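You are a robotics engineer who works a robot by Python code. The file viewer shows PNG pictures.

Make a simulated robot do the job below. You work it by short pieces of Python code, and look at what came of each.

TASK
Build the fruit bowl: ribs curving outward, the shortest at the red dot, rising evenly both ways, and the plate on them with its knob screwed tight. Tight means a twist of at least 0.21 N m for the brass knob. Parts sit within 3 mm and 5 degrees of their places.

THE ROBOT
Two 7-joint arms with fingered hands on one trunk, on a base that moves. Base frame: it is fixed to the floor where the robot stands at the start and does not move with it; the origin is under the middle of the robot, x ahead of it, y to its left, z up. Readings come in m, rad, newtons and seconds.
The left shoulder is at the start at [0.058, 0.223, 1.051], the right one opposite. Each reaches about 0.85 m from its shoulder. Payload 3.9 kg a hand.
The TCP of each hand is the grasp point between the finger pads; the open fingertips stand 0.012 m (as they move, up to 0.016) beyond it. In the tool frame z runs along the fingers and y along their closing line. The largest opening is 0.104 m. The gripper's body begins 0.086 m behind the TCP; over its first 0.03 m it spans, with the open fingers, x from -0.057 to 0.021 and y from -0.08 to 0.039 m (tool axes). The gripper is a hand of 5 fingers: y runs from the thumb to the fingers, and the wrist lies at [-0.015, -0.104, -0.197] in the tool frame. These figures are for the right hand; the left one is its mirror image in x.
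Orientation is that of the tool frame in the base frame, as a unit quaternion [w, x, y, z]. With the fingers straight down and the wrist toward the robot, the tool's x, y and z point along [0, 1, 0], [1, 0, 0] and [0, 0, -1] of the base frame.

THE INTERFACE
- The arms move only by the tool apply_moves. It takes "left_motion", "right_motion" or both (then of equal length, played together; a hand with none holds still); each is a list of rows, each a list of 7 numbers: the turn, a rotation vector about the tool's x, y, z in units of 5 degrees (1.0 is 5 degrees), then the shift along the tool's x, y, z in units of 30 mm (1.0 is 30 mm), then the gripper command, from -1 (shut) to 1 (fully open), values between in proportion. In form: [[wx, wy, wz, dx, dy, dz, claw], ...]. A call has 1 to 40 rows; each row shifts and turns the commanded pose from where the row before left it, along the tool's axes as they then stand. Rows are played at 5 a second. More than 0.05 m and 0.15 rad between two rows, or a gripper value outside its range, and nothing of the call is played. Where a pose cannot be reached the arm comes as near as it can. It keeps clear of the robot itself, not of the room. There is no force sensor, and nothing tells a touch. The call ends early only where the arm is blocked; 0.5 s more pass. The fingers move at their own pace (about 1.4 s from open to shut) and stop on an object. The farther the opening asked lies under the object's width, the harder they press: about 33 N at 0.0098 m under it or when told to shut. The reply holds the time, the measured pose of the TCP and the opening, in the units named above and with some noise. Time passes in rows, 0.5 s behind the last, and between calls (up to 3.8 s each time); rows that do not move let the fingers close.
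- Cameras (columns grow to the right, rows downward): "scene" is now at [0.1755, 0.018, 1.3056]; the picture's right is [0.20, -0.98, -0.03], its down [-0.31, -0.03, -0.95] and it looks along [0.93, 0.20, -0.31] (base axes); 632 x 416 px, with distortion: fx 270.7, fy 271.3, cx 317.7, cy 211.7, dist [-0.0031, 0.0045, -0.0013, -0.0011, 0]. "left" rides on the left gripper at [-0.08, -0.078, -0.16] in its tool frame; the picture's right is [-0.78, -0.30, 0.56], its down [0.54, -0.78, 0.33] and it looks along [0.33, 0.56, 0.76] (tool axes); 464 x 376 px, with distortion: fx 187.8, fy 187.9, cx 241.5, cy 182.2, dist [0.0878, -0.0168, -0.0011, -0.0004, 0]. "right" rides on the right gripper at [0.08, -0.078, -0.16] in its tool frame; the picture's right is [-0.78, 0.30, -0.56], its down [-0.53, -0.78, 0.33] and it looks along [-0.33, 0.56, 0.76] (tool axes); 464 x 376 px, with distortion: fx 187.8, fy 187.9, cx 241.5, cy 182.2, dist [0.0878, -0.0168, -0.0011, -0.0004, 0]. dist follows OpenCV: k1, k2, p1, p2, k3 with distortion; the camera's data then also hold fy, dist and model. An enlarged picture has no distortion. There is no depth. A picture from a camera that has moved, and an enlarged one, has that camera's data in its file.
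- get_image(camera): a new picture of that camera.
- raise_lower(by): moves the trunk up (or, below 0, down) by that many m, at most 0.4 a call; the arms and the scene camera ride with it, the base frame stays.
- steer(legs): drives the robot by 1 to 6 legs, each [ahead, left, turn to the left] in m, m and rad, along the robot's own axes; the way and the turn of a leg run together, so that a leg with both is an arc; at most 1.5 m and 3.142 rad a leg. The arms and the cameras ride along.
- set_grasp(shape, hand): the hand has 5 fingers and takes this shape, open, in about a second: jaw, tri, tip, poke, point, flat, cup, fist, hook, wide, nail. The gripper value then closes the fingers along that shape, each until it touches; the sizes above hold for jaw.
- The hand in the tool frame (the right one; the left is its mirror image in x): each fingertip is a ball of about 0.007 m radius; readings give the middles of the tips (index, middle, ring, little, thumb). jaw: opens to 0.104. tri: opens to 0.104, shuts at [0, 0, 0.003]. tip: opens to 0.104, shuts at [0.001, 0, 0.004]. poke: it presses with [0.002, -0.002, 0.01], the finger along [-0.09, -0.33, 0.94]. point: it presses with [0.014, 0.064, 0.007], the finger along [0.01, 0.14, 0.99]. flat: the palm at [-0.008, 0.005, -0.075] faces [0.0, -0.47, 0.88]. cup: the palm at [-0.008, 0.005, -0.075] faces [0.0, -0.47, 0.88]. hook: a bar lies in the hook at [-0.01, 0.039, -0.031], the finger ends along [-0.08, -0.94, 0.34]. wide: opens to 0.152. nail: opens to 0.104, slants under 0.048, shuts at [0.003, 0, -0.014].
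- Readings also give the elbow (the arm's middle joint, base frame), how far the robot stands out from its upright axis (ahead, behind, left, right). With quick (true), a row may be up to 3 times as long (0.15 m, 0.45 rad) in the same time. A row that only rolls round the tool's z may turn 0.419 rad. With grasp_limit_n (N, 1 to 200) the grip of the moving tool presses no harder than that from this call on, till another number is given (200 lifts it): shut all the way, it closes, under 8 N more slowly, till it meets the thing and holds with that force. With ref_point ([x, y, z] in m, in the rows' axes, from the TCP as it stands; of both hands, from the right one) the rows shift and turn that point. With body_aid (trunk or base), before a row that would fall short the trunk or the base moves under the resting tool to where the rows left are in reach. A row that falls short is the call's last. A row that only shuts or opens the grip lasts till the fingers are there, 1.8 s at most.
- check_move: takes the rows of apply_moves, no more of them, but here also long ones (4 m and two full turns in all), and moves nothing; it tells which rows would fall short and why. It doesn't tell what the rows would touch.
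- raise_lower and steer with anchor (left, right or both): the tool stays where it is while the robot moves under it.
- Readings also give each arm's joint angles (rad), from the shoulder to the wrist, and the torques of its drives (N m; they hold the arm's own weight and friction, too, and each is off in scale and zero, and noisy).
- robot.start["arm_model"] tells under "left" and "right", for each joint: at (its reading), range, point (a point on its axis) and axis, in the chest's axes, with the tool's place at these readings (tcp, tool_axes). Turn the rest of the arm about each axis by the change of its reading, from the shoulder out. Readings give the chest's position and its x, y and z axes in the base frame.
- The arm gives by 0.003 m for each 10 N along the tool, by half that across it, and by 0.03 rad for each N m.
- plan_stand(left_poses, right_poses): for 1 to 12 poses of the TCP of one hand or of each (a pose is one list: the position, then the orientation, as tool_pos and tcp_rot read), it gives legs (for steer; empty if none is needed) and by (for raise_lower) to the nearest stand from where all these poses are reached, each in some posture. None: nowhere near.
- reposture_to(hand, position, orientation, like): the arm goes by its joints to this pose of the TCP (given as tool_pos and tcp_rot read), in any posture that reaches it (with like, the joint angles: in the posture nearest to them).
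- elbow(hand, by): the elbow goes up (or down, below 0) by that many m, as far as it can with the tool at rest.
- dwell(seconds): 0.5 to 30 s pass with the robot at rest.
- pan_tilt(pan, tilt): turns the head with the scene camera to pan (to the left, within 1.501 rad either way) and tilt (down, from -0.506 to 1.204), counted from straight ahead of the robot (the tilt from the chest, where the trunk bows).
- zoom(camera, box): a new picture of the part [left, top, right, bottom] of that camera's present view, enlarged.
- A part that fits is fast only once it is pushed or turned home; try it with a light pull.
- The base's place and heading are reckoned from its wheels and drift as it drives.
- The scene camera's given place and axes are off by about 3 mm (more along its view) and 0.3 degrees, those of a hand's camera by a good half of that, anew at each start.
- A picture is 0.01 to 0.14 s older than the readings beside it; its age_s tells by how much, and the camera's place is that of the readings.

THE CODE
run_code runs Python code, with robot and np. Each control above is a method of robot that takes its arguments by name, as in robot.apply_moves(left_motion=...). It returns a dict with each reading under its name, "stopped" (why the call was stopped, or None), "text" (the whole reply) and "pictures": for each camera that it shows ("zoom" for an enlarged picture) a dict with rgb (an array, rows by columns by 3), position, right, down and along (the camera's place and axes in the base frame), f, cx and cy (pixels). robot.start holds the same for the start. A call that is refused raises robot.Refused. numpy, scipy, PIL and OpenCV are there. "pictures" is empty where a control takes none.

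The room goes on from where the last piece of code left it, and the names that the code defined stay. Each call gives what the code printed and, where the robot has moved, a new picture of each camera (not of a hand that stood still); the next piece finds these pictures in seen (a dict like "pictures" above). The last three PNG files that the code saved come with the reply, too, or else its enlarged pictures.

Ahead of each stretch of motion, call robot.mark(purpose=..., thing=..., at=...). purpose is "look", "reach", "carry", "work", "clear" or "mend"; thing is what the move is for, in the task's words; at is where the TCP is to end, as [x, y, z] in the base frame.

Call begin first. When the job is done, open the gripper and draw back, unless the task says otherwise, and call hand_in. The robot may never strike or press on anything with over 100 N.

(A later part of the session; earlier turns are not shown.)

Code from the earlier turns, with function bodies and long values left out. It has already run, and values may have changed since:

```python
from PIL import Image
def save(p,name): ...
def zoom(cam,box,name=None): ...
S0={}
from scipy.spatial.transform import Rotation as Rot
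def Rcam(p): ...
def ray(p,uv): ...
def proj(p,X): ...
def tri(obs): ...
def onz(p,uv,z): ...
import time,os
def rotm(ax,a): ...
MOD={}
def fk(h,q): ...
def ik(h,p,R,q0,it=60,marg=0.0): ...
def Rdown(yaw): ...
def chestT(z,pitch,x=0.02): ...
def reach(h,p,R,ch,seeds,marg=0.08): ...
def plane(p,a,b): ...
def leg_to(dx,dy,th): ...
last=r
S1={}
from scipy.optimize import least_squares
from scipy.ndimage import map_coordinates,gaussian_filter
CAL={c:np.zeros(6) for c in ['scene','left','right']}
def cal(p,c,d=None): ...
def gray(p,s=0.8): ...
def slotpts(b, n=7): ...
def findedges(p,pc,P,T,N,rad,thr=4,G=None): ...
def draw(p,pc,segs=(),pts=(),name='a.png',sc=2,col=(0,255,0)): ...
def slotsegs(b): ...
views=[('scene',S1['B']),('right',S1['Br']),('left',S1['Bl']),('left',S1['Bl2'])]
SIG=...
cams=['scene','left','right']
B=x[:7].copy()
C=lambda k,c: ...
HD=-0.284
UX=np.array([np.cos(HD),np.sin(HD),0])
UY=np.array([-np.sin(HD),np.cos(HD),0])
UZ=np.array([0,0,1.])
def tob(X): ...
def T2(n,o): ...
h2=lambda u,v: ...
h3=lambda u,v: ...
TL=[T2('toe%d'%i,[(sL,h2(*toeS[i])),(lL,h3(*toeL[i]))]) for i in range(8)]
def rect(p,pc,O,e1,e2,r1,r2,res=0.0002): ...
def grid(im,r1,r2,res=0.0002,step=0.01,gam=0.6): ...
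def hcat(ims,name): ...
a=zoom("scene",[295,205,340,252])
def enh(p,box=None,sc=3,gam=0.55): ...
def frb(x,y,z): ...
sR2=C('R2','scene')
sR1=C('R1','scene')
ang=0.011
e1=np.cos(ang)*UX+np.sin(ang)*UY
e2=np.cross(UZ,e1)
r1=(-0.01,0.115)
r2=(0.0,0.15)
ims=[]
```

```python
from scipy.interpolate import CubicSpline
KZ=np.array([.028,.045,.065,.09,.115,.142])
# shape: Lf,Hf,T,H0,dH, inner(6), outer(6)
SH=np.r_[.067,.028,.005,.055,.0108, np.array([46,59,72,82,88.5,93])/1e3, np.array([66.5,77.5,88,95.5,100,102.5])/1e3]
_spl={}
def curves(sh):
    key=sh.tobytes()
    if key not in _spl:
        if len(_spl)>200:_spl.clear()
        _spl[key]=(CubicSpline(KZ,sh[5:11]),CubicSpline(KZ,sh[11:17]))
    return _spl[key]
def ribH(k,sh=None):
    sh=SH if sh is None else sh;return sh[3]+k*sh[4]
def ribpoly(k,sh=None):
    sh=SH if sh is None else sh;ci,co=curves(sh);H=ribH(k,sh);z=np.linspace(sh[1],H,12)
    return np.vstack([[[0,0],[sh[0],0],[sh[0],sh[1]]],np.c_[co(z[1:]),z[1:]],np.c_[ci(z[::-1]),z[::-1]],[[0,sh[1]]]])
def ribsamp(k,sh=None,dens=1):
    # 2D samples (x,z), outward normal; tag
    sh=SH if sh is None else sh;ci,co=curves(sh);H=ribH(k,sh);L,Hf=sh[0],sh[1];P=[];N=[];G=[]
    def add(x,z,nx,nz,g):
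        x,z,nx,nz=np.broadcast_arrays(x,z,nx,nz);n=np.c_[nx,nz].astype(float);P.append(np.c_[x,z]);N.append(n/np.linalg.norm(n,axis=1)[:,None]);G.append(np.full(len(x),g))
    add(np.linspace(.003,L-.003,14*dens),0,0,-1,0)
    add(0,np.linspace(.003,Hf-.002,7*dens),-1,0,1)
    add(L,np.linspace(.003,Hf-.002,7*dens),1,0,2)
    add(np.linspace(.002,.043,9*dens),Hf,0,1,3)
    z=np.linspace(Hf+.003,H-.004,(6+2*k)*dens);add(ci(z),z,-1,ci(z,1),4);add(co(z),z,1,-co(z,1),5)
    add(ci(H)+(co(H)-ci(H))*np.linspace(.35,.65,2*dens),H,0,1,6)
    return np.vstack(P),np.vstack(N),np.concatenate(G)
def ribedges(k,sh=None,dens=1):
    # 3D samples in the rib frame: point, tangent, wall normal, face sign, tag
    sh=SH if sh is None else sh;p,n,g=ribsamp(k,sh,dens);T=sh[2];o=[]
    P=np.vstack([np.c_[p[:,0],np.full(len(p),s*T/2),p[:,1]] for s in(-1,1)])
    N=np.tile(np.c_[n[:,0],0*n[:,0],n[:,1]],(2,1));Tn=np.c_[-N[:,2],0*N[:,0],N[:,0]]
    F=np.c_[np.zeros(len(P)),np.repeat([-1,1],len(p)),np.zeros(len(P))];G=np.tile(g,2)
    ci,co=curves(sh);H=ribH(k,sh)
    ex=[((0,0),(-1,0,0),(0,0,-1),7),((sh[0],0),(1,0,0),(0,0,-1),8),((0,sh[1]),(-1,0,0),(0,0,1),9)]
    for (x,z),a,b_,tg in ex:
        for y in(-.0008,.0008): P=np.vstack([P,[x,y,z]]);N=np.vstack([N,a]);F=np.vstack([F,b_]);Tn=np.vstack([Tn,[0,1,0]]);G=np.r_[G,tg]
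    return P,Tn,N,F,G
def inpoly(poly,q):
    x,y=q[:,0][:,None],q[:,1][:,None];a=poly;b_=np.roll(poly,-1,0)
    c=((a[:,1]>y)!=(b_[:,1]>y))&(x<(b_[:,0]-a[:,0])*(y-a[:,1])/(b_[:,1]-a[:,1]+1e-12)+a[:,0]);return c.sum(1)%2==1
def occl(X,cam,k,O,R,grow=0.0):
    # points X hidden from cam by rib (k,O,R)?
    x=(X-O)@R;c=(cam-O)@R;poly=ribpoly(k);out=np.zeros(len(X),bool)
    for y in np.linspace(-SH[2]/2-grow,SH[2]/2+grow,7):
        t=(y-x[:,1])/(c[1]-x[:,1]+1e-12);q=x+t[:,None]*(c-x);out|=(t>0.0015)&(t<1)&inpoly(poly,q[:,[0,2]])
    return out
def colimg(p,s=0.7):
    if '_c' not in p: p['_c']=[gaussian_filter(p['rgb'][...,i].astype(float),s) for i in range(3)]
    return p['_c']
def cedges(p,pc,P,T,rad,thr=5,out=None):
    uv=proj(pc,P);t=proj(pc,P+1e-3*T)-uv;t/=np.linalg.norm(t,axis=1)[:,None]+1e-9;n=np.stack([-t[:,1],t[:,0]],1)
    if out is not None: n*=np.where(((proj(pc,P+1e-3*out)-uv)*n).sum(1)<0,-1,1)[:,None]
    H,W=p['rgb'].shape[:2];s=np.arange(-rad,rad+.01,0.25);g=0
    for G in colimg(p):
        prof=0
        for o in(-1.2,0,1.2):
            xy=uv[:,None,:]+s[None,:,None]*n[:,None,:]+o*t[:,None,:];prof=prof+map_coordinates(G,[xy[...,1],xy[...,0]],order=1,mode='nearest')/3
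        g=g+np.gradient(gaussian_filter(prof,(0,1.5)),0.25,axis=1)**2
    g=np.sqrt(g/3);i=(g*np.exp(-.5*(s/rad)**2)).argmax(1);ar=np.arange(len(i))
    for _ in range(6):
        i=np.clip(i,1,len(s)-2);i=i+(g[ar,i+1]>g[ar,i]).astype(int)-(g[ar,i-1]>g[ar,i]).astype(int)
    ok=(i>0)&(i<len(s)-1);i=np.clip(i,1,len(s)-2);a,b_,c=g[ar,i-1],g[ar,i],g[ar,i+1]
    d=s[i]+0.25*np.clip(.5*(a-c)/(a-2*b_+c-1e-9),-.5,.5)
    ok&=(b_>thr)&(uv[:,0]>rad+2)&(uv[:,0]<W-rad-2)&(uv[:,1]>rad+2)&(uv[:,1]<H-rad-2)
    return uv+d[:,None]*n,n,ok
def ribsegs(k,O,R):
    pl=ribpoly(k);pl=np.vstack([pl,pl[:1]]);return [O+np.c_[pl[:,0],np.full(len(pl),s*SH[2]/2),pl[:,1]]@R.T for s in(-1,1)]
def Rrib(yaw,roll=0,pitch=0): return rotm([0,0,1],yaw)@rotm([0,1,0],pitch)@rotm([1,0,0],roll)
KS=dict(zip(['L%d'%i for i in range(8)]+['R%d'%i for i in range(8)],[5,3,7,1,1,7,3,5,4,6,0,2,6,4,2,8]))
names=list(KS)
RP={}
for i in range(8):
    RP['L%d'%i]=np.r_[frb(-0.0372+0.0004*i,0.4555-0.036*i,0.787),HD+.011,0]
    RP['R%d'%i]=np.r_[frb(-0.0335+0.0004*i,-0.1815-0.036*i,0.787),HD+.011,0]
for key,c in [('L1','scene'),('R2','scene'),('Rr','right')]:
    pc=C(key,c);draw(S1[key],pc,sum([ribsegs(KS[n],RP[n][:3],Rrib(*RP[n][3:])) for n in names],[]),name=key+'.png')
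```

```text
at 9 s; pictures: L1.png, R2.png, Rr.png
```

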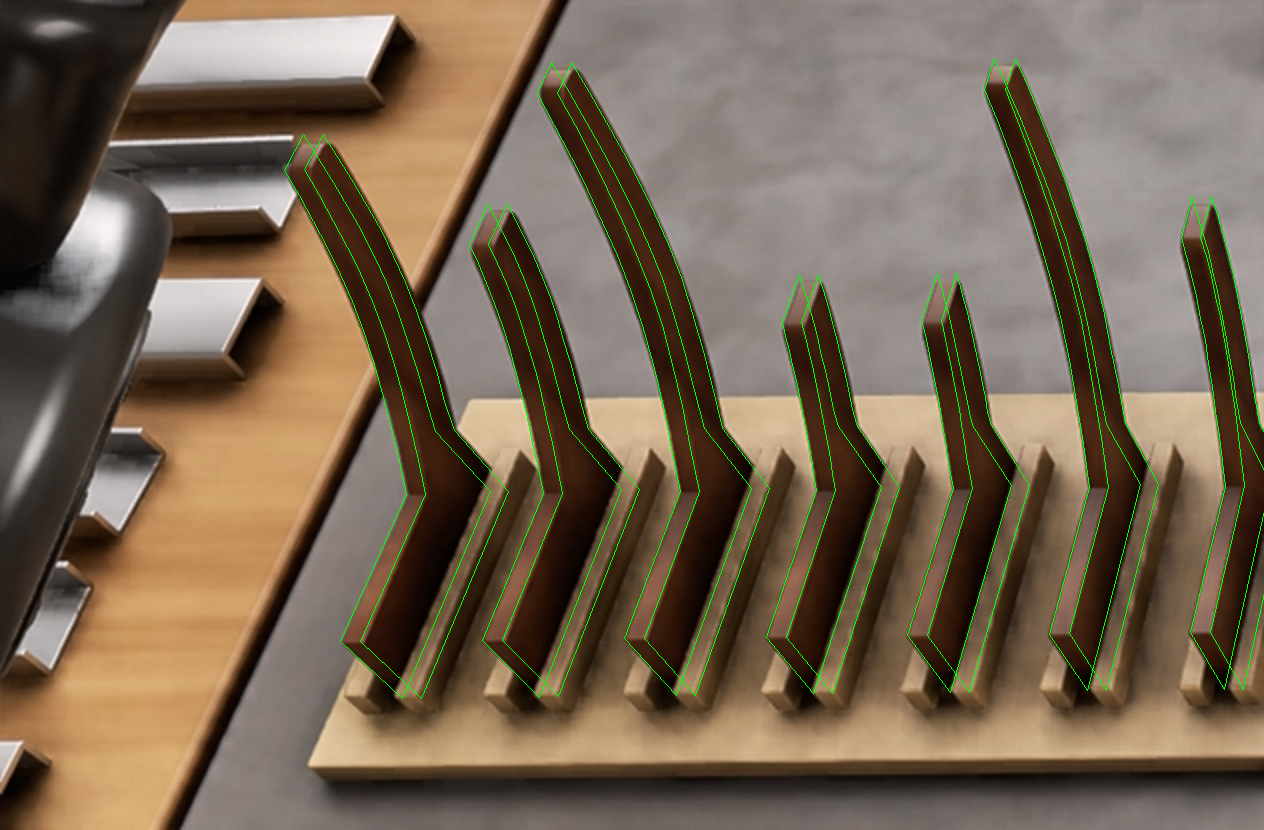

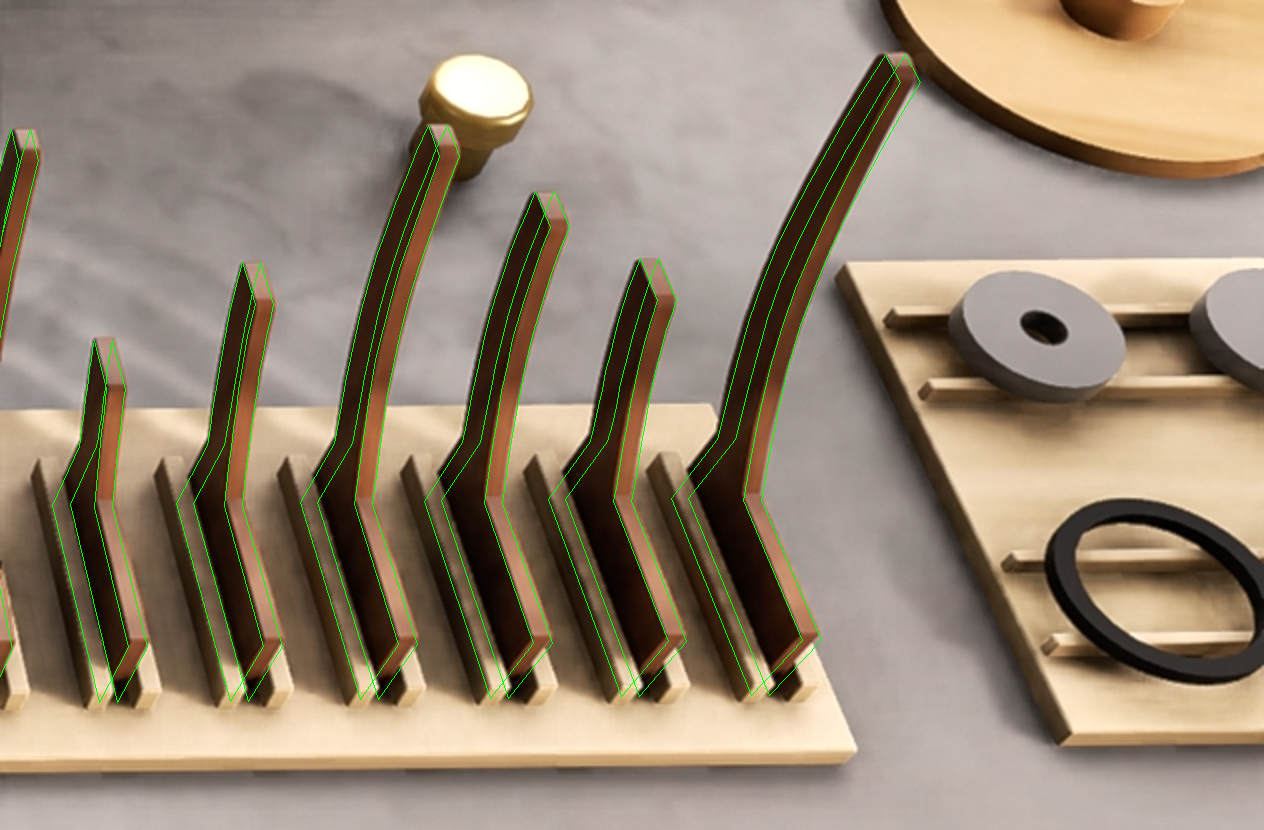

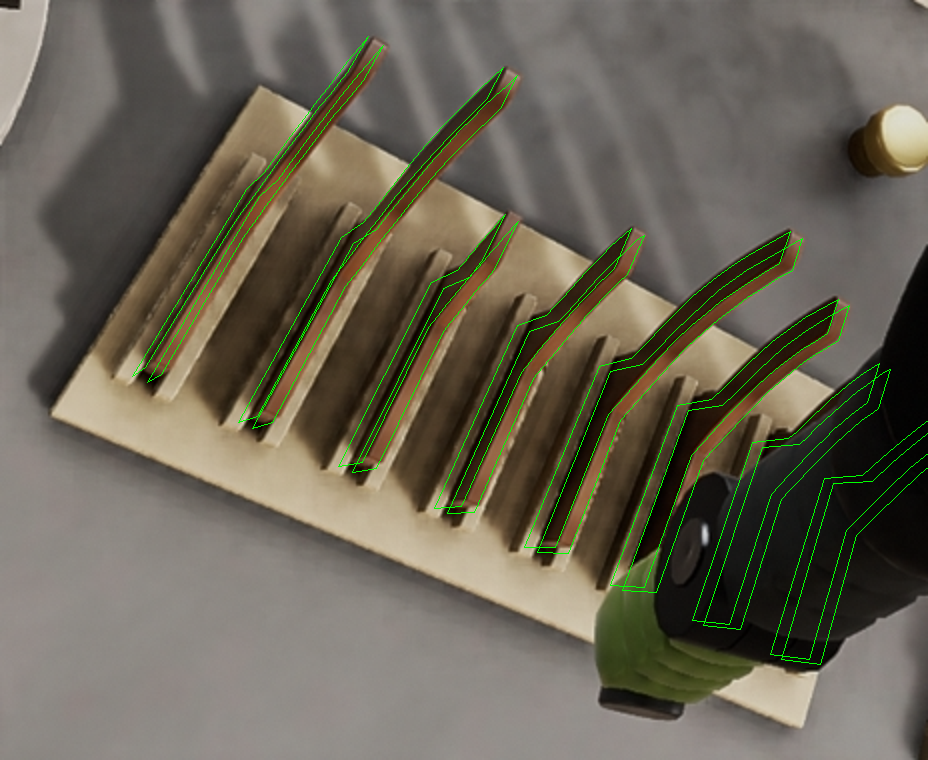

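```python
def visedges(k,O,R,pc,others=(),zmin=None,dens=1,crease=False):
    P,Tn,N,F,G=ribedges(k,None,dens);X=O+P@R.T;v=pc['position']-X;v/=np.linalg.norm(v,axis=1)[:,None]
    a=((N@R.T)*v).sum(1);b_=((F@R.T)*v).sum(1)
    sil=(a*b_<0);vis=sil|((a>0.15)&(b_>0.15)&crease)
    out=np.where((a>0)[:,None],F-N,N-F) # roughly outward in the picture
    if zmin is not None: vis&=P[:,2]>zmin
    vis&=~occl(X+(N+F)@R.T*0.0003,pc['position'],k,O,R)
    for (k2,O2,R2) in others: vis&=~occl(X,pc['position'],k2,O2,R2,grow=0.001)
    return vis
masks={'Rr':np.array([[464,115],[425,200],[350,230],[292,300],[292,380],[464,380]]),'Ll':np.array([[0,0],[165,0],[205,80],[262,100],[312,160],[312,222],[255,222],[150,170],[0,105]])}
rviews=[('scene','L1'),('scene','L2'),('scene','R1'),('scene','R2'),('right','Rr'),('left','Ll')]
def unpack(x):
    b=x[:7];cs={c:x[7+6*i:13+6*i] for i,c in enumerate(cams)};sh=x[25:42];rk=x[42:52];dz=x[52:84].reshape(16,2);rp={}
    for j,n in enumerate(names):
        o=rk[:4] if n[0]=='L' else rk[4:8];i=int(n[1]);R=Rrib(o[3])
        rp[n]=(o[:3]+R@[dz[j,0],dz[j,1]-rk[8]*i,0],R)
    return b,cs,sh,rp
x=np.r_[B,np.concatenate([CAL[c] for c in cams]),SH,RP['L0'][:4],RP['R0'][:4],0.036,0,np.zeros(32)]
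SH0=SH.copy()
t0=time.time()
for rad in [4,3,2]:
    b,cs,sh,rp=unpack(x);SH=sh.copy()
    P,T,N,I=slotpts(b);E=[cedges(p,cal(p,c,cs[c]),P,T,2.5) for c,p in views];ER=[]
    for c,key in rviews:
        p=S1[key];pc=cal(p,c,cs[c])
        for n in names:
            if n[0]!=key[0]:continue
            O,R=rp[n];vis=visedges(KS[n],O,R,pc,[(KS[m],*rp[m]) for m in names if m[0]==n[0] and abs(int(m[1])-int(n[1])) in(1,2)],zmin=0.018)
            Pp,Tn,_,_,_=ribedges(KS[n]);uv,nn,ok=cedges(p,pc,O+Pp@R.T,Tn@R.T,rad);ok&=vis
            if key in masks: ok&=~inpoly(masks[key],uv)
            if ok.sum():ER.append((c,key,n,uv[ok],nn[ok],ok))
    def res(x):
        b,cs,sh,rp=unpack(x);P=slotpts(b)[0];out=[]
        for (c,p),(uv,n,ok) in zip(views,E): out.append((((proj(cal(p,c,cs[c]),P)-uv)*n).sum(1))[ok])
        pe={k:ribedges(k,sh)[0] for k in range(9)};pcs={key:cal(S1[key],c,cs[c]) for c,key in rviews}
        for c,key,n,uv,nn,ok in ER:
            O,R=rp[n];out.append(((proj(pcs[key],O+pe[KS[n]][ok]@R.T)-uv)*nn).sum(1))
        return np.r_[np.concatenate(out),np.concatenate([1*cs[c]/SIG[c] for c in cams]),x[52:84]/0.0003,x[51],(sh[1]-0.028)/1e-4,(x[44]-x[48])/2e-4]
    s=least_squares(res,x,loss='soft_l1',f_scale=0.4,x_scale=1e-3,max_nfev=8);x=s.x
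    print(rad,np.median(np.abs(s.fun)),len(s.fun),time.time()-t0)
b,cs,sh,rp=unpack(x);SH=sh.copy();B=b.copy();CAL={c:cs[c].copy() for c in cams};RACK=rp
print(B.round(4));print((SH*1000).round(2));print(x[42:51].round(4));print((x[52:84]*1000).round(2))
for c in cams:print(c,np.degrees(CAL[c][:3]).round(2),(CAL[c][3:]*1000).round(1))
for key,c in [('L1','scene'),('R1','scene'),('Rr','right')]:
    pc=C(key,c);draw(S1[key],pc,sum([ribsegs(KS[n],*rp[n]) for n in names],[]),name=key+'.png')
```

```text
4 0.11488859836851512 2572 15.213908195495605
3 0.10247753318643935 2582 33.42481303215027
2 0.09882341280336719 2575 45.88387680053711
[ 1.2022 -0.0446  0.8099  2.96    0.0301  0.1002  0.0065]
[ 67.79  28.     5.36  54.43  10.88  46.63  59.68  71.18  81.21  88.25
  94.12  67.45  79.17  88.67  96.25 100.87 103.72]
[ 1.294   0.4036  0.7856 -0.2727  1.1212 -0.2119  0.7856 -0.2741  0.036 ]
[ 0.23 -0.05  0.13 -0.08  0.06 -0.04 -0.02 -0.05  0.01  0.04 -0.13  0.02
 -0.08  0.07 -0.12  0.09  0.07  0.05  0.04  0.04 -0.03  0.11  0.01  0.04
 -0.01 -0.04 -0.01 -0.05  0.01 -0.07 -0.08 -0.07]
scene [0.14 0.16 0.11] [ 0.  -1.1  3.1]
left [ 0.22 -0.14 -0.12] [-0.1  1.5  0.7]
right [-0.02  0.01 -0.02] [ 1.2  0.2 -0.2]
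at 9 s; pictures: L1.png, R1.png, Rr.png
```

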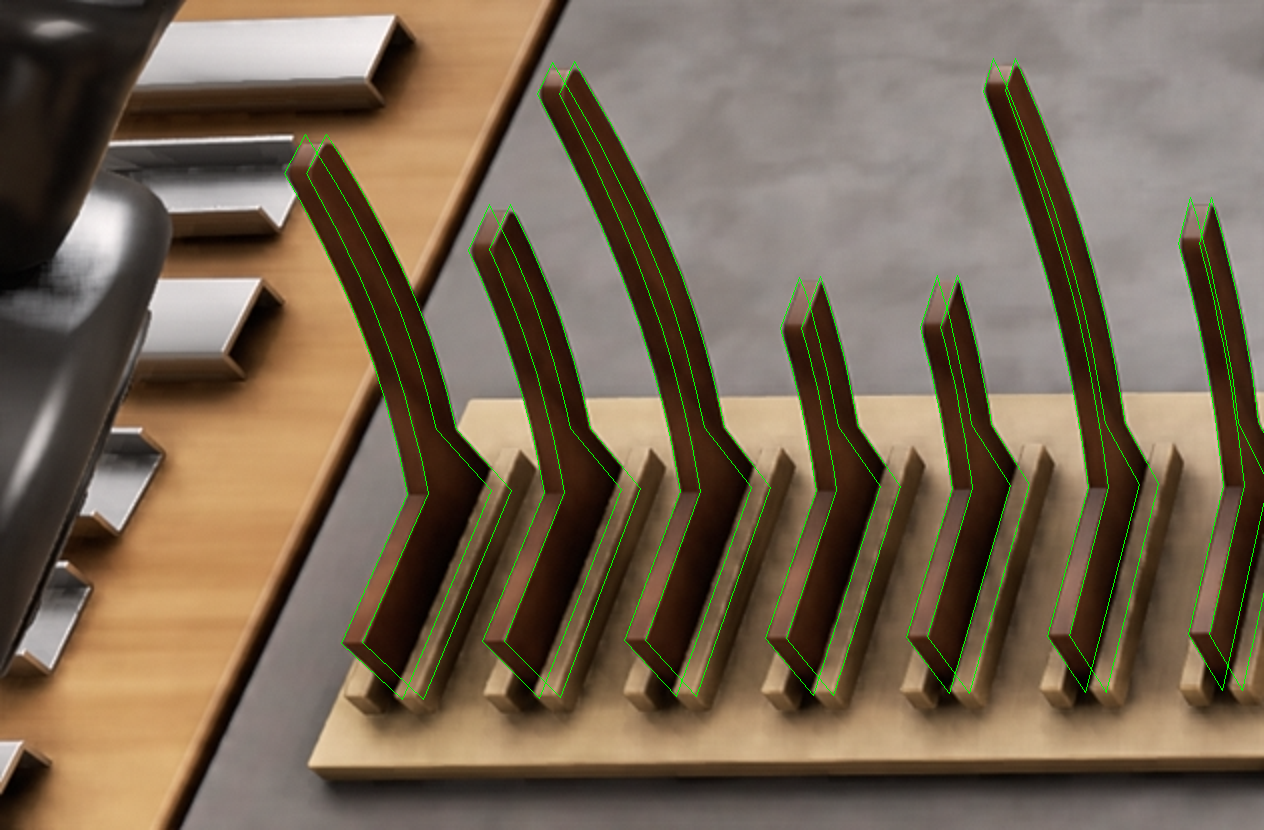

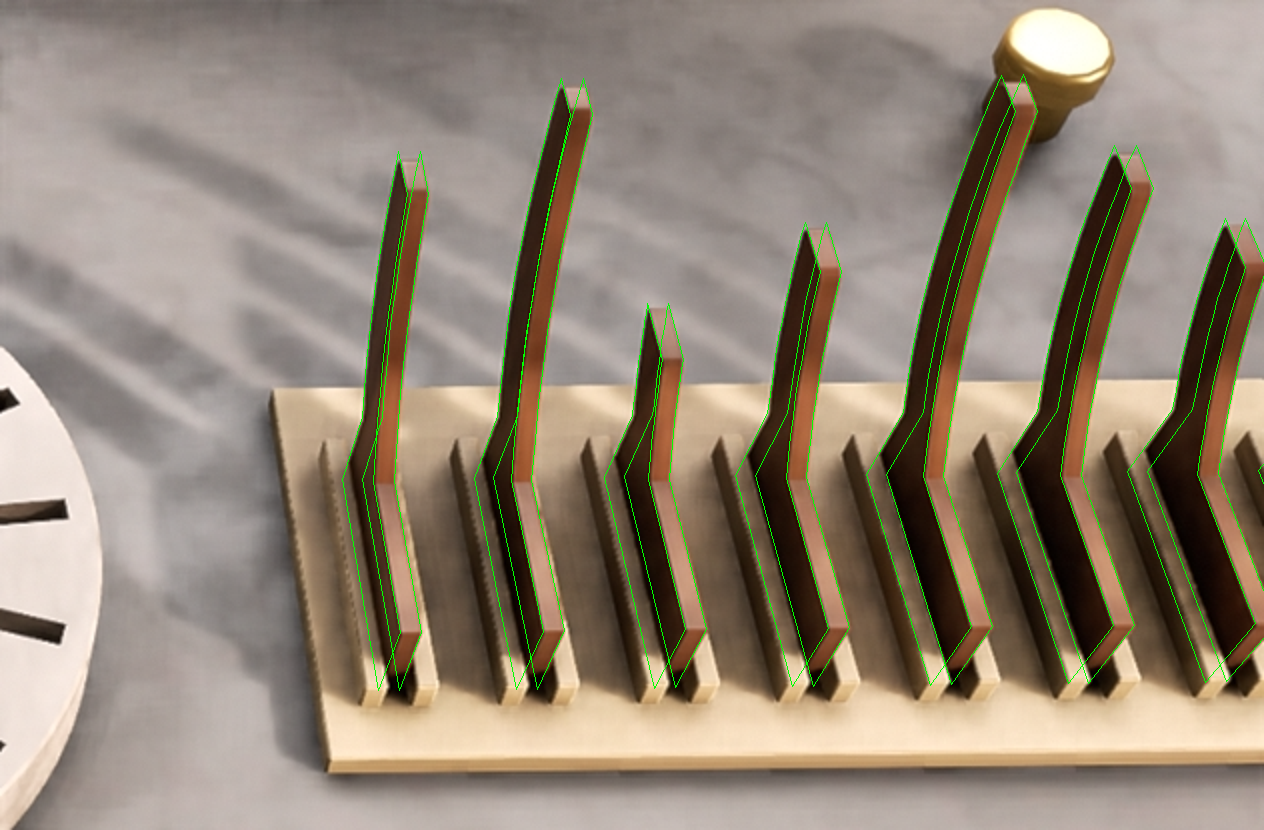

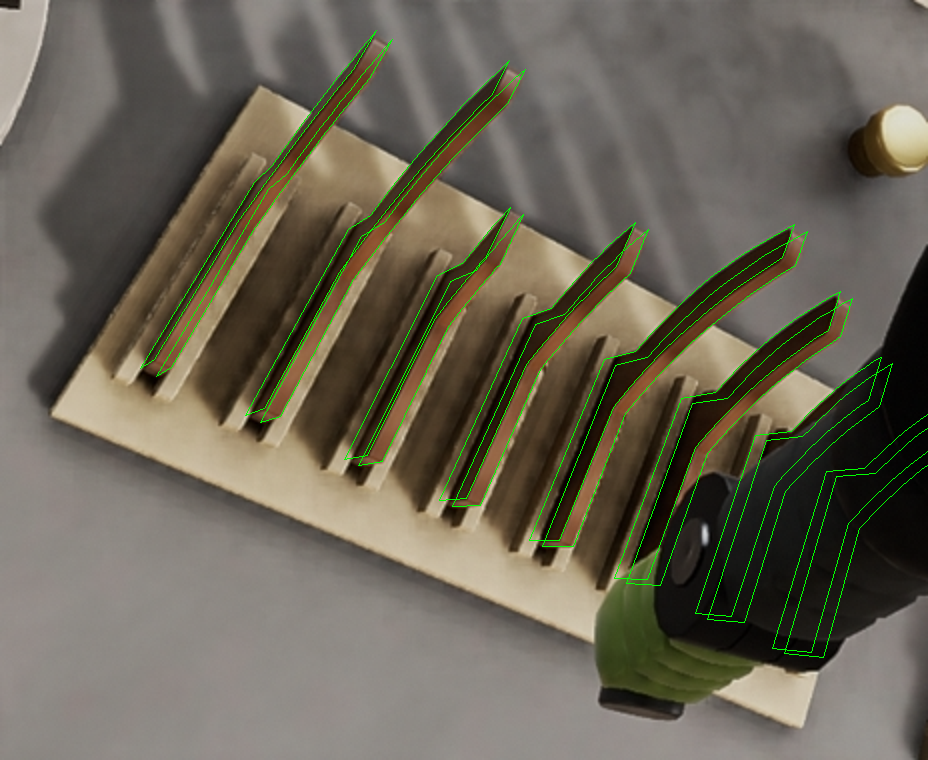

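```python
def q2R(q): return Rot.from_quat([q[1],q[2],q[3],q[0]]).as_matrix()
def R2q(R): q=Rot.from_matrix(R).as_quat();return [float(q[3]),*map(float,q[:3])]
def pose(r,h): return np.array(r[h+'_tool_pos'],float),q2R(r[h+'_tcp_rot'])
def chest(r): return np.array(r['chest position']),Rot.from_matrix(np.array(r['chest axes']).T).as_matrix()
def slotpose(j,b=None):
    # j: -7..8, 0 at the red dot, positive to the robot's right ; rib origin (toe, bottom) when seated
    b=B if b is None else b;a=b[3]+j*np.pi/8;R=Rrib(a)
    return np.array([b[0],b[1],b[2]-0.030])+R@[(b[4]+b[5])/2-SH[0]/2,0,0],R
def grip(h,k,sg,depth=0.014,tilt=0.):
    # tool pose in the rib frame. sg 'A': index outward; 'B': index inward
    ci,co=curves(SH);z=ribH(k)-depth;xm=float(ci(z)+co(z))/2
    psi={'rightA':-90,'rightB':90,'leftA':90,'leftB':-90}[h+sg]
    R=rotm([0,1,0],-tilt)@Rdown(np.radians(psi))
    return np.array([xm,0,z])-R@[0.001 if h=='right' else -0.001,0,0.004],R
PLAN=[('R7',8,'B'),('L5',-7,'B'),('L2',7,'A'),('R1',6,'B'),('R4',-6,'A'),('L7',-5,'B'),('L0',5,'A'),('R0',4,'B'),('R5',-4,'A'),('L6',-3,'B'),('L1',3,'A'),('R3',2,'B'),('R6',-2,'A'),('L3',-1,'B'),('L4',1,'A'),('R2',0,'A')]
ch=chest(last)
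def hand_of(n): return 'left' if n[0]=='L' else 'right'
def margin(h,q): m=MOD[h];return np.minimum(q-m['rng'][:,0],m['rng'][:,1]-q)
def bestik(h,p,R,ch,q0=None):
    for mg in (0.4,0.25,0.12,0.02):
        q=reach(h,p,R,ch,([q0] if q0 is not None else [])+[np.array(last[h+'_joint angles'])],marg=mg)
        if q is not None: return mg,q.round(2)
    return None,None
for n,j,sg in PLAN:
    h=hand_of(n);k=KS[n];assert k==abs(j);g,G=grip(h,k,sg);O,R=RACK[n];O2,R2=slotpose(j)
    print(n,j,sg,tob(O2+R2@g),'pick',*bestik(h,O+R@g,R@G,ch),'up',bestik(h,O+R@g+[0,0,.15],R@G,ch)[0],'place',*bestik(h,O2+R2@g,R2@G,ch),'up',bestik(h,O2+R2@g+[0,0,.15],R2@G,ch)[0])
```

```text
R7 8 B [0.1284 0.0132 0.9114] pick 0.25 [ 1.37  0.62 -0.96  0.29  1.67 -1.76 -1.91] up 0.12 place None None up None
L5 -7 B [0.1119 0.0604 0.9005] pick 0.4 [ 1.07  0.68 -0.75  1.02  1.62 -1.61 -1.37] up 0.4 place 0.4 [ 1.08  0.35 -0.87  1.17  1.23 -1.22 -0.53] up 0.4
L2 7 A [ 0.1199 -0.0358  0.9005] pick 0.4 [ 1.72  0.73 -2.07  1.35  1.23 -1.58  2.25] up 0.25 place None None up None
R1 6 B [ 0.0969 -0.0789  0.8896] pick 0.4 [ 1.07  0.58 -0.83  1.11  1.59 -1.51 -1.23] up 0.4 place 0.4 [ 1.06  0.42 -0.99  1.34  1.12 -1.12 -0.18] up 0.4
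R4 -6 A [0.0776 0.0954 0.8896] pick 0.4 [ 1.74  0.53 -2.14  1.35  1.35 -1.58  2.39] up 0.25 place 0.02 [ 1.22 -0.36 -1.23  0.75  0.34 -1.7   1.67] up 0.02
L7 -5 B [0.035  0.1172 0.8787] pick 0.4 [ 1.    0.59 -0.75  1.14  1.54 -1.52 -1.23] up 0.4 place 0.4 [ 0.79  0.58 -0.84  1.82  0.6  -1.34  0.58] up 0.4
L0 5 A [ 0.0572 -0.1059  0.8787] pick 0.4 [ 1.55  0.87 -1.85  1.27  1.05 -1.55  2.08] up 0.25 place 0.12 [ 1.06 -0.22 -1.14  1.09  0.18 -1.74  1.5 ] up 0.25
R0 4 B [ 0.0122 -0.1186  0.8678] pick 0.4 [ 1.04  0.54 -0.87  1.15  1.57 -1.43 -1.18] up 0.4 place 0.4 [ 0.86  0.57 -1.04  1.89  0.48 -1.43  0.96] up 0.4
R5 -4 A [-0.012   0.1166  0.8678] pick 0.4 [ 1.66  0.63 -2.07  1.35  1.24 -1.57  2.35] up 0.25 place 0.25 [ 1.03 -0.05 -1.32  1.48  0.35 -1.56  1.23] up 0.25
L6 -3 B [-0.0549  0.1016  0.857 ] pick 0.4 [ 0.96  0.64 -0.73  1.11  1.56 -1.52 -1.33] up 0.4 place 0.4 [ 1.54  0.49 -1.97  2.03  0.77 -1.58  2.19] up 0.25
L1 3 A [-0.0325 -0.1087  0.857 ] pick 0.4 [ 1.53  0.82 -1.88  1.33  1.06 -1.57  2.19] up 0.25 place 0.4 [ 0.92  0.1  -1.24  1.67  0.34 -1.5   1.02] up 0.4
R3 2 B [-0.07   -0.0861  0.8461] pick 0.4 [ 0.98  0.66 -0.79  1.03  1.62 -1.52 -1.42] up 0.4 place 0.4 [ 1.65  0.22 -2.12  1.93  1.01 -1.56  2.53] up 0.4
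R6 -2 A [-0.0845  0.0688  0.8461] pick 0.4 [ 1.54  0.73 -1.93  1.35  1.1  -1.58  2.29] up 0.25 place 0.4 [ 0.88  0.28 -1.24  1.84  0.62 -1.23  0.49] up 0.4
L3 -1 B [-0.101   0.0302  0.8352] pick 0.4 [ 0.95  0.72 -0.67  0.87  1.58 -1.61 -1.62] up 0.4 place 0.02 [ 1.37  0.11 -1.83  1.69  1.16 -1.96  2.91] up 0.12
L4 1 A [-0.091  -0.0491  0.8352] pick 0.4 [ 1.62  0.6  -2.1   1.4   1.24 -1.55  2.48] up 0.25 place 0.4 [ 0.75  0.39 -1.09  1.89  0.77 -1.2   0.13] up 0.4
R2 0 A [-0.0962 -0.0099  0.8243] pick 0.4 [ 1.59  0.4  -2.11  1.36  1.32 -1.58  2.59] up 0.25 place 0.4 [ 0.86  0.46 -1.12  1.71  1.32 -1.19 -0.67] up 0.4
at 9 s; pictures: none, as the robot has not moved
```

```python
for tl in (15,25):
  print('tilt',tl)
  for n,j,sg in PLAN:
    h=hand_of(n);k=KS[n];g,G=grip(h,k,sg,tilt=np.radians(tl));O,R=RACK[n];O2,R2=slotpose(j)
    print(n,j,sg,'pick',*bestik(h,O+R@g,R@G,ch),'up',bestik(h,O+R@g+[0,0,.15],R@G,ch)[0],'place',*bestik(h,O2+R2@g,R2@G,ch),'up',bestik(h,O2+R2@g+[0,0,.15],R2@G,ch)[0])
```

```text
tilt 15
R7 8 B pick 0.4 [ 1.04  0.85 -0.63  0.9   1.65 -1.57 -1.78] up 0.4 place 0.4 [ 1.24  0.12 -1.05  0.88  1.46 -1.17 -1.2 ] up 0.4
L5 -7 B pick 0.4 [ 0.89  0.8  -0.65  1.33  1.59 -1.38 -1.4 ] up 0.4 place 0.4 [ 1.05  0.43 -0.98  1.41  0.99 -1.1  -0.39] up 0.4
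L2 7 A pick 0.4 [ 1.63  0.88 -1.92  1.59  0.95 -1.55  2.49] up 0.25 place 0.12 [ 1.3  -0.2  -1.36  0.8   0.52 -1.78  2.28] up 0.12
R1 6 B pick 0.4 [ 0.96  0.72 -0.83  1.41  1.55 -1.26 -1.24] up 0.4 place 0.4 [ 1.06  0.44 -1.1   1.51  0.82 -1.1  -0.03] up 0.4
R4 -6 A pick 0.25 [ 1.46  0.72 -1.71  1.59  0.88 -1.72  2.56] up 0.25 place 0.25 [ 1.18 -0.15 -1.34  1.13  0.38 -1.63  1.94] up 0.25
L7 -5 B pick 0.4 [ 0.88  0.73 -0.75  1.43  1.51 -1.27 -1.25] up 0.4 place 0.4 [ 0.88  0.53 -1.02  1.84  0.4  -1.49  0.62] up 0.4
L0 5 A pick 0.4 [ 1.22  1.02 -1.39  1.52  0.7  -1.56  2.23] up 0.4 place 0.4 [ 1.16  0.   -1.4   1.36  0.42 -1.56  1.87] up 0.4
R0 4 B pick 0.4 [ 0.94  0.68 -0.89  1.44  1.5  -1.18 -1.18] up 0.4 place 0.4 [ 1.06  0.49 -1.32  1.84  0.42 -1.6   1.03] up 0.4
R5 -4 A pick 0.4 [ 1.55  0.78 -1.91  1.59  0.93 -1.57  2.59] up 0.4 place 0.4 [ 0.93  0.07 -1.21  1.6   0.36 -1.37  1.28] up 0.4
L6 -3 B pick 0.4 [ 0.82  0.78 -0.72  1.4   1.55 -1.26 -1.36] up 0.4 place 0.4 [ 1.68  0.27 -2.12  1.87  1.06 -1.6   2.12] up 0.4
L1 3 A pick 0.4 [ 1.26  0.97 -1.52  1.57  0.72 -1.57  2.36] up 0.4 place 0.4 [ 0.76  0.17 -1.05  1.73  0.4  -1.32  0.96] up 0.4
R3 2 B pick 0.4 [ 0.84  0.81 -0.76  1.33  1.62 -1.25 -1.46] up 0.4 place 0.4 [ 1.69  0.07 -2.17  1.72  1.27 -1.6   2.31] up 0.4
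R6 -2 A pick 0.4 [ 1.35  0.87 -1.69  1.58  0.78 -1.58  2.49] up 0.4 place 0.4 [ 0.83  0.32 -1.12  1.75  0.9  -1.12  0.37] up 0.4
L3 -1 B pick 0.4 [ 0.75  0.87 -0.59  1.2   1.65 -1.35 -1.66] up 0.4 place 0.25 [ 1.6  -0.04 -2.1   1.47  1.61 -1.73  2.69] up 0.25
L4 1 A pick 0.25 [ 1.27  0.77 -1.61  1.63  0.74 -1.71  2.6 ] up 0.25 place 0.4 [ 0.73  0.38 -0.97  1.74  1.07 -1.19 -0.  ] up 0.4
R2 0 A pick 0.12 [ 1.19  0.57 -1.54  1.59  0.69 -1.84  2.67] up 0.12 place 0.4 [ 0.88  0.36 -1.06  1.47  1.51 -1.36 -0.72] up 0.4
tilt 25
R7 8 B pick 0.4 [ 0.88  0.94 -0.56  1.1   1.73 -1.4  -1.83] up 0.4 place 0.4 [ 1.19  0.23 -1.11  1.12  1.38 -1.   -1.14] up 0.4
L5 -7 B pick 0.4 [ 0.79  0.9  -0.65  1.49  1.6  -1.18 -1.45] up 0.4 place 0.4 [ 1.03  0.46 -1.05  1.54  0.79 -1.05 -0.29] up 0.4
L2 7 A pick 0.4 [ 1.44  0.97 -1.71  1.72  0.71 -1.57  2.6 ] up 0.4 place 0.25 [ 1.39 -0.1  -1.64  1.03  0.7  -1.7   2.58] up 0.25
R1 6 B pick 0.4 [ 0.89  0.81 -0.85  1.56  1.51 -1.06 -1.26] up 0.4 place 0.4 [ 1.06  0.45 -1.17  1.6   0.61 -1.11  0.06] up 0.4
R4 -6 A pick 0.25 [ 1.36  0.78 -1.63  1.72  0.68 -1.72  2.69] up 0.25 place 0.25 [ 0.96 -0.11 -1.12  1.3   0.06 -1.58  1.9 ] up 0.25
L7 -5 B pick 0.4 [ 0.81  0.83 -0.78  1.58  1.48 -1.07 -1.28] up 0.4 place 0.4 [ 0.97  0.49 -1.19  1.82  0.3  -1.58  0.67] up 0.4
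L0 5 A pick 0.4 [ 0.75  0.98 -0.8   1.64  0.38 -1.58  2.18] up 0.4 place 0.4 [ 0.84 -0.   -1.05  1.49  0.05 -1.51  1.7 ] up 0.4
R0 4 B pick 0.4 [ 0.89  0.77 -0.93  1.59  1.44 -0.99 -1.18] up 0.4 place 0.4 [ 1.4   0.4  -1.77  1.79  0.6  -1.59  1.26] up 0.4
R5 -4 A pick 0.25 [ 1.    0.83 -1.21  1.71  0.44 -1.74  2.47] up 0.25 place 0.4 [ 0.84  0.14 -1.13  1.65  0.37 -1.22  1.29] up 0.4
L6 -3 B pick 0.4 [ 0.74  0.88 -0.74  1.54  1.55 -1.05 -1.4 ] up 0.4 place 0.25 [ 1.65  0.17 -2.11  1.74  1.15 -1.7   1.99] up 0.25
L1 3 A pick 0.4 [ 0.89  0.99 -1.09  1.68  0.44 -1.58  2.38] up 0.4 place 0.4 [ 0.68  0.21 -0.96  1.74  0.49 -1.18  0.93] up 0.4
R3 2 B pick 0.4 [ 0.75  0.9  -0.76  1.48  1.63 -1.04 -1.51] up 0.4 place 0.25 [ 1.63  0.01 -2.12  1.57  1.32 -1.74  2.13] up 0.25
R6 -2 A pick 0.4 [ 1.14  0.93 -1.46  1.7   0.53 -1.58  2.58] up 0.4 place 0.4 [ 0.79  0.33 -1.05  1.67  1.1  -1.07  0.26] up 0.4
L3 -1 B pick 0.4 [ 0.62  0.96 -0.57  1.35  1.72 -1.14 -1.73] up 0.4 place 0.25 [ 1.61 -0.12 -2.18  1.29  1.77 -1.76  2.48] up 0.25
L4 1 A pick 0.25 [ 1.07  0.81 -1.42  1.74  0.49 -1.73  2.66] up 0.25 place 0.4 [ 0.71  0.36 -0.89  1.63  1.25 -1.21 -0.09] up 0.4
R2 0 A pick 0.12 [ 1.04  0.6  -1.42  1.69  0.44 -1.86  2.73] up 0.12 place 0.4 [ 0.91  0.28 -1.04  1.28  1.6  -1.48 -0.74] up 0.4
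at 9 s; pictures: none, as the robot has not moved
```

```python
from scipy.spatial.transform import Slerp
TILT=np.radians(20)
CMD={h:pose(last,h) for h in('left','right')};GR={'left':1.0,'right':1.0}
w2g=lambda w: float(np.clip(w/0.052-1,-1,1))
def yawsplit(R):
    # R = Rz(psi) @ rest, psi = heading of tool y
    psi=np.arctan2(R[1,1],R[0,1]);return psi,rotm([0,0,1],-psi)@R
def orient(R0,R1,turn=None):
    a0,Q0=yawsplit(R0);a1,Q1=yawsplit(R1);d=(a1-a0+np.pi)%(2*np.pi)-np.pi
    if turn is not None: d+=2*np.pi*np.round((turn-d)/(2*np.pi))
    v=Rot.from_matrix(Q0.T@Q1).as_rotvec()
    return lambda s: rotm([0,0,1],a0+s*d)@Q0@Rot.from_rotvec(s*v).as_matrix()
def polyline(pts,rad,n=400):
    pts=[np.array(p,float) for p in pts];out=[pts[0]]
    for i in range(1,len(pts)-1):
        a,b_,c=pts[i-1],pts[i],pts[i+1];ri=rad[i-1] if hasattr(rad,'__len__') else rad
        la,lc=np.linalg.norm(a-b_),np.linalg.norm(c-b_)
        if la<1e-6 or lc<1e-6: continue
        r1=min(ri,la*(0.95 if i==1 else .5));r2=min(ri,lc*(0.95 if i==len(pts)-2 else .5))
        A_=b_+(a-b_)*r1/la;C_=b_+(c-b_)*r2/lc
        for t in np.linspace(0,1,12): out.append((1-t)**2*A_+2*t*(1-t)*b_+t*t*C_)
    out.append(pts[-1]);out=np.array(out);L=np.r_[0,np.cumsum(np.linalg.norm(np.diff(out,axis=0),axis=1)+1e-9)]
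    s=np.linspace(0,L[-1],n);return np.stack([np.interp(s,L,out[:,i]) for i in range(3)],1),s
def sstep(t): t=np.clip(t,0,1);return np.interp(t,[0,.12,.88,1],[0,.07,.93,1])
def mkpath(h,pts,R1=None,rad=0.05,turn=None,o=(0,0),start=None,n=400):
    # o: metres at the start and end in which the hand does not turn
    p0,R0=CMD[h] if start is None else start;P,s=polyline([p0]+list(pts),rad,n);f=orient(R0,R0 if R1 is None else R1,turn)
    u=sstep((s-o[0])/max(s[-1]-o[0]-o[1],1e-9));u[-1]=1
    return P,np.array([f(t) for t in u])
def sample(path,v=0.04,w=0.125,N=None,ramp=(2,3),slow=None):
    P,Rs=path;dp=np.linalg.norm(np.diff(P,axis=0),axis=1);da=Rot.from_matrix(np.einsum('nji,njk->nik',Rs[:-1],Rs[1:])).magnitude()
    vv=np.full(len(dp),v,float);L=np.cumsum(dp)
    if slow is not None: vv=np.minimum(vv,slow(L,L[-1]))
    c=np.r_[0,np.cumsum(np.maximum(dp/vv,da/w)+1e-12)]
    def prof(N): i=np.arange(N);return np.minimum(1,np.minimum((i+1)/(ramp[0]+1),(N-i)/(ramp[1]+1)))
    if N is None:
        N=1
        while prof(N).sum()<c[-1]:N+=1
    t=np.cumsum(prof(N));t=t/t[-1]*c[-1];f=np.interp(t,c,np.arange(len(c)));out=[]
    for x_ in f:
        i=min(int(x_),len(c)-2);a=x_-i;out.append((P[i]*(1-a)+P[i+1]*a,Rs[i]@Rot.from_rotvec(a*Rot.from_matrix(Rs[i].T@Rs[i+1]).as_rotvec()).as_matrix()))
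    return out
def torows(h,poses,g=None,start=None):
    p,R=CMD[h] if start is None else start;rows=[];g=GR[h] if g is None else g
    g=np.broadcast_to(g,len(poses))
    for (p2,R2),gg in zip(poses,g):
        rows.append([*map(float,Rot.from_matrix(R.T@R2).as_rotvec()/np.radians(5)),*map(float,R.T@(p2-p)/0.03),float(gg)]);p,R=p2,R2
    return rows
def err(r,h,tgt=None):
    p,R=pose(r,h);t=CMD[h] if tgt is None else tgt
    return ((p-t[0])*1000).round(1),np.degrees(Rot.from_matrix(R@t[1].T).as_rotvec()).round(2)
def play(mv,quiet=False,**kw):
    # mv: {hand:(poses,grip)}
    global last
    r=robot.apply_moves(**{h+'_motion':torows(h,*mv[h]) for h in mv},**kw);last=r
    for h in mv:
        CMD[h]=mv[h][0][-1]
        if mv[h][1] is not None: GR[h]=float(np.broadcast_to(mv[h][1],len(mv[h][0]))[-1])
        if not quiet or r['stopped']: print(h,'n',len(mv[h][0]),'t',r['clock'],'err',*err(r,h),'w',r[h+'_width'],'q',r[h+'_joint angles'],'chest',r['chest position'][2],r['stopped'])
    if r['stopped']: print(r['text']);raise RuntimeError('stopped')
    return r
def check(mv):
    r=robot.check_move(**{h+'_motion':torows(h,*mv[h]) for h in mv});return r
def pickpose(i,depth=0.014,tilt=None):
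    n,j,sg=PLAN[i];h=hand_of(n);g,G=grip(h,KS[n],sg,depth,TILT if tilt is None else tilt);O,R=RACK[n];return h,O+R@g,R@G
h,pR,RR=pickpose(0);h,pL,RL=pickpose(1)
paR=mkpath('right',[pR+[0,0,0.10],pR+[0,0,0.04]],RR,o=(0,0.02));paL=mkpath('left',[pL+[0,0,0.12],pL+[0,0,0.05]],RL,o=(0,0.02))
N=max(len(sample(paR)),len(sample(paL)));mv={'right':(sample(paR,N=N),w2g(.024)),'left':(sample(paL,N=N),w2g(.024))}
print(N);r=check(mv);print(r['text'])
```

```text
16
every row is in reach
left fingertips at the last pose, as now bent (base frame): [[1.316, 0.151, 0.952], [1.331, 0.145, 0.957], [1.345, 0.14, 0.966], [1.353, 0.141, 0.989], [1.353, 0.262, 0.955]]
right fingertips at the last pose, as now bent (base frame): [[1.156, -0.423, 0.953], [1.172, -0.426, 0.958], [1.186, -0.43, 0.967], [1.192, -0.434, 0.99], [1.129, -0.537, 0.956]]
at 9 s; pictures: scene
```

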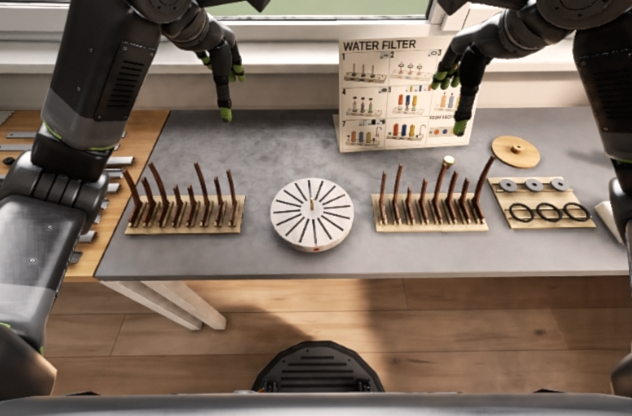

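```python
S1['P']=zoom("scene",[480,120,555,182]);S1['K']=zoom("scene",[430,148,470,178]);S1['Kr']=zoom("right",[215,185,280,240])
robot.mark(purpose="reach",thing="tallest rib",at=[float(v) for v in pR])
r=robot.set_grasp(shape="tip",hand="right");r=robot.set_grasp(shape="tip",hand="left");print(r['right_fingertips'],r['left_fingertips'],r['right_width'])
r=play(mv);print(r['text']);print(list(r['pictures']))
```

```text
[[-0.0005, 0.0574, 0.002], [-0.0087, -0.0049, -0.0469], [-0.0245, -0.0074, -0.055], [-0.0357, -0.0076, -0.0614], [0.0, -0.0598, 0.0016]] [[0.0004, 0.0578, 0.0026], [0.0091, -0.0026, -0.0447], [0.0263, -0.0069, -0.0516], [0.0376, -0.0087, -0.0563], [0.0005, -0.0588, 0.002]] 0.0982
right n 16 t 14.9 err [-2.7  1.2  0.5] [ 0.13  0.11 -0.14] w 0.023 q [1.0, 0.922, -0.562, 1.07, 1.686, -1.55, -1.719] chest 1.1898 None
left n 16 t 14.9 err [ 0.4  1.  -0. ] [ 0.01  0.24 -0.13] w 0.0232 q [0.888, 0.829, -0.541, 1.452, 1.56, -1.426, -1.342] chest 1.1898 None
clock: 14.9
left_tool_pos: [1.3368, 0.206, 0.9563]
left_tcp_rot: [0.024, 0.976, -0.135, 0.17]
left_width: 0.0232
left_shape: tip
left_fingertips: [[-0.0001, 0.019, 0.0035], [0.0088, -0.0038, -0.0469], [0.0248, -0.0068, -0.0545], [0.0368, -0.0095, -0.0619], [0.0, -0.0204, 0.0027]]
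left_joint angles: [0.888, 0.829, -0.541, 1.452, 1.56, -1.426, -1.342]
left_joint torques: [15.79, 6.65, 6.97, 5.19, 0.51, 0.32, -0.12]
left_elbow: [1.0605, 0.4626, 1.0553]
right_tool_pos: [1.1429, -0.4792, 0.9577]
right_tcp_rot: [0.171, 0.136, 0.976, -0.023]
right_width: 0.023
right_shape: tip
right_fingertips: [[-0.0004, 0.0187, 0.0049], [-0.0087, -0.0049, -0.0469], [-0.0251, -0.0065, -0.0551], [-0.0362, -0.0078, -0.0626], [-0.0004, -0.0199, 0.0028]]
right_joint angles: [1.0, 0.922, -0.562, 1.07, 1.686, -1.55, -1.719]
right_joint torques: [11.15, 9.52, 7.79, 3.24, 0.99, 0.42, 0.01]
right_elbow: [0.7945, -0.436, 1.0865]
left joints allow a turn about the tool's z of: [2.094, -3.84]
right joints allow a turn about the tool's z of: [3.316, -1.571]
trunk travel left (down, up): [-0.305, 0.087]
robot x, y, heading: [0.7349, 0.0787, -0.284]
stands out: [0.584, 0.364, 0.533, 0.581]
chest position: [0.7167, 0.0823, 1.1898]
chest axes: [[0.9594, -0.2805, -0.0297], [0.2806, 0.9598, 0.0004], [0.0284, -0.0087, 0.9996]]
head pan, tilt: [0.0, 0.948]
[]
at 15 s; pictures: scene, right, left, 032_zoom.png, 033_zoom.png, 034_zoom.png
```

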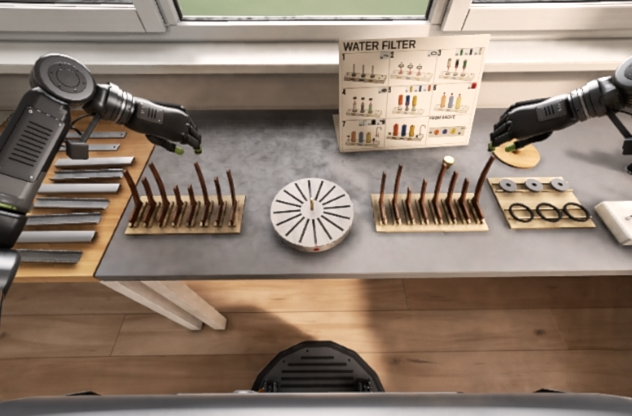

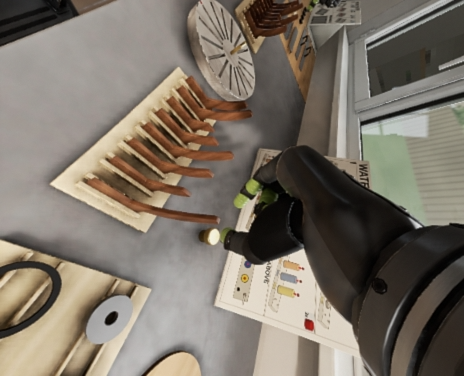

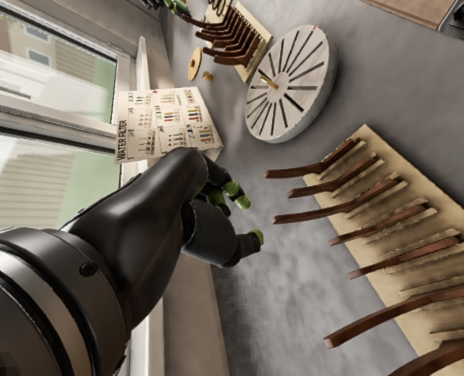

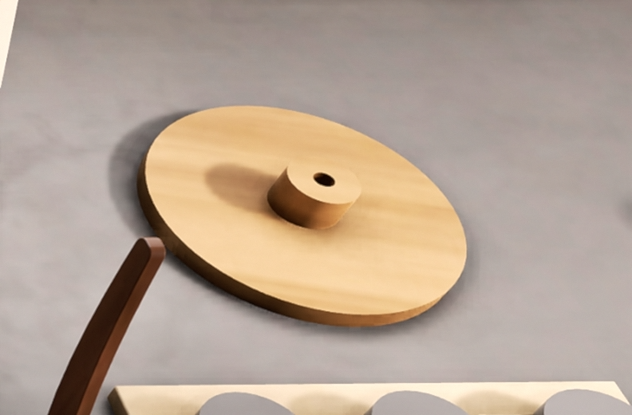

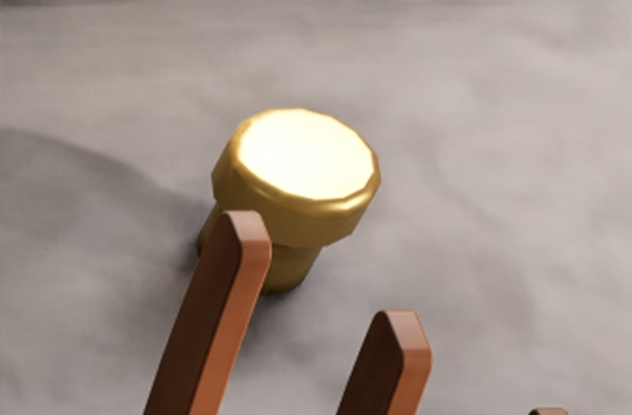

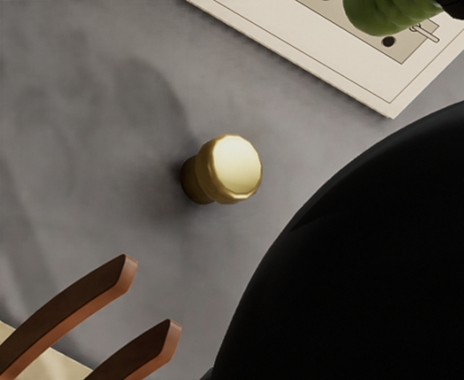

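```python
for i in range(4):
    r=robot.get_image(camera="right");print(list(r.keys()) if i==0 else '',r.get('clock'),r['pictures']['right']['position'],r['pictures']['right']['along'],r.get('right_tool_pos'))
print(r['text'])
S2={}
S2['r']=zoom("right",[50,60,270,240],'z1.png');S2['l']=zoom("left",[240,120,464,376],'z2.png')
S2['rB']=zoom("right",[170,0,290,105]);S2['lB']=zoom("left",[225,20,360,148])
zoom("scene",[110,80,230,180],'z3.png');
```

```text
['stopped', 'text', 'taken', 'pictures'] None [ 0.9958 -0.5189  1.0811] [ 0.7037  0.3772 -0.6021] None
 None [ 0.9958 -0.5189  1.0811] [ 0.7037  0.3772 -0.6021] None
 None [ 0.9958 -0.5189  1.0811] [ 0.7037  0.3772 -0.6021] None
 None [ 0.9958 -0.5189  1.0811] [ 0.7037  0.3772 -0.6021] None
taken
at 15 s; pictures: z1.png, z2.png, z3.png
```

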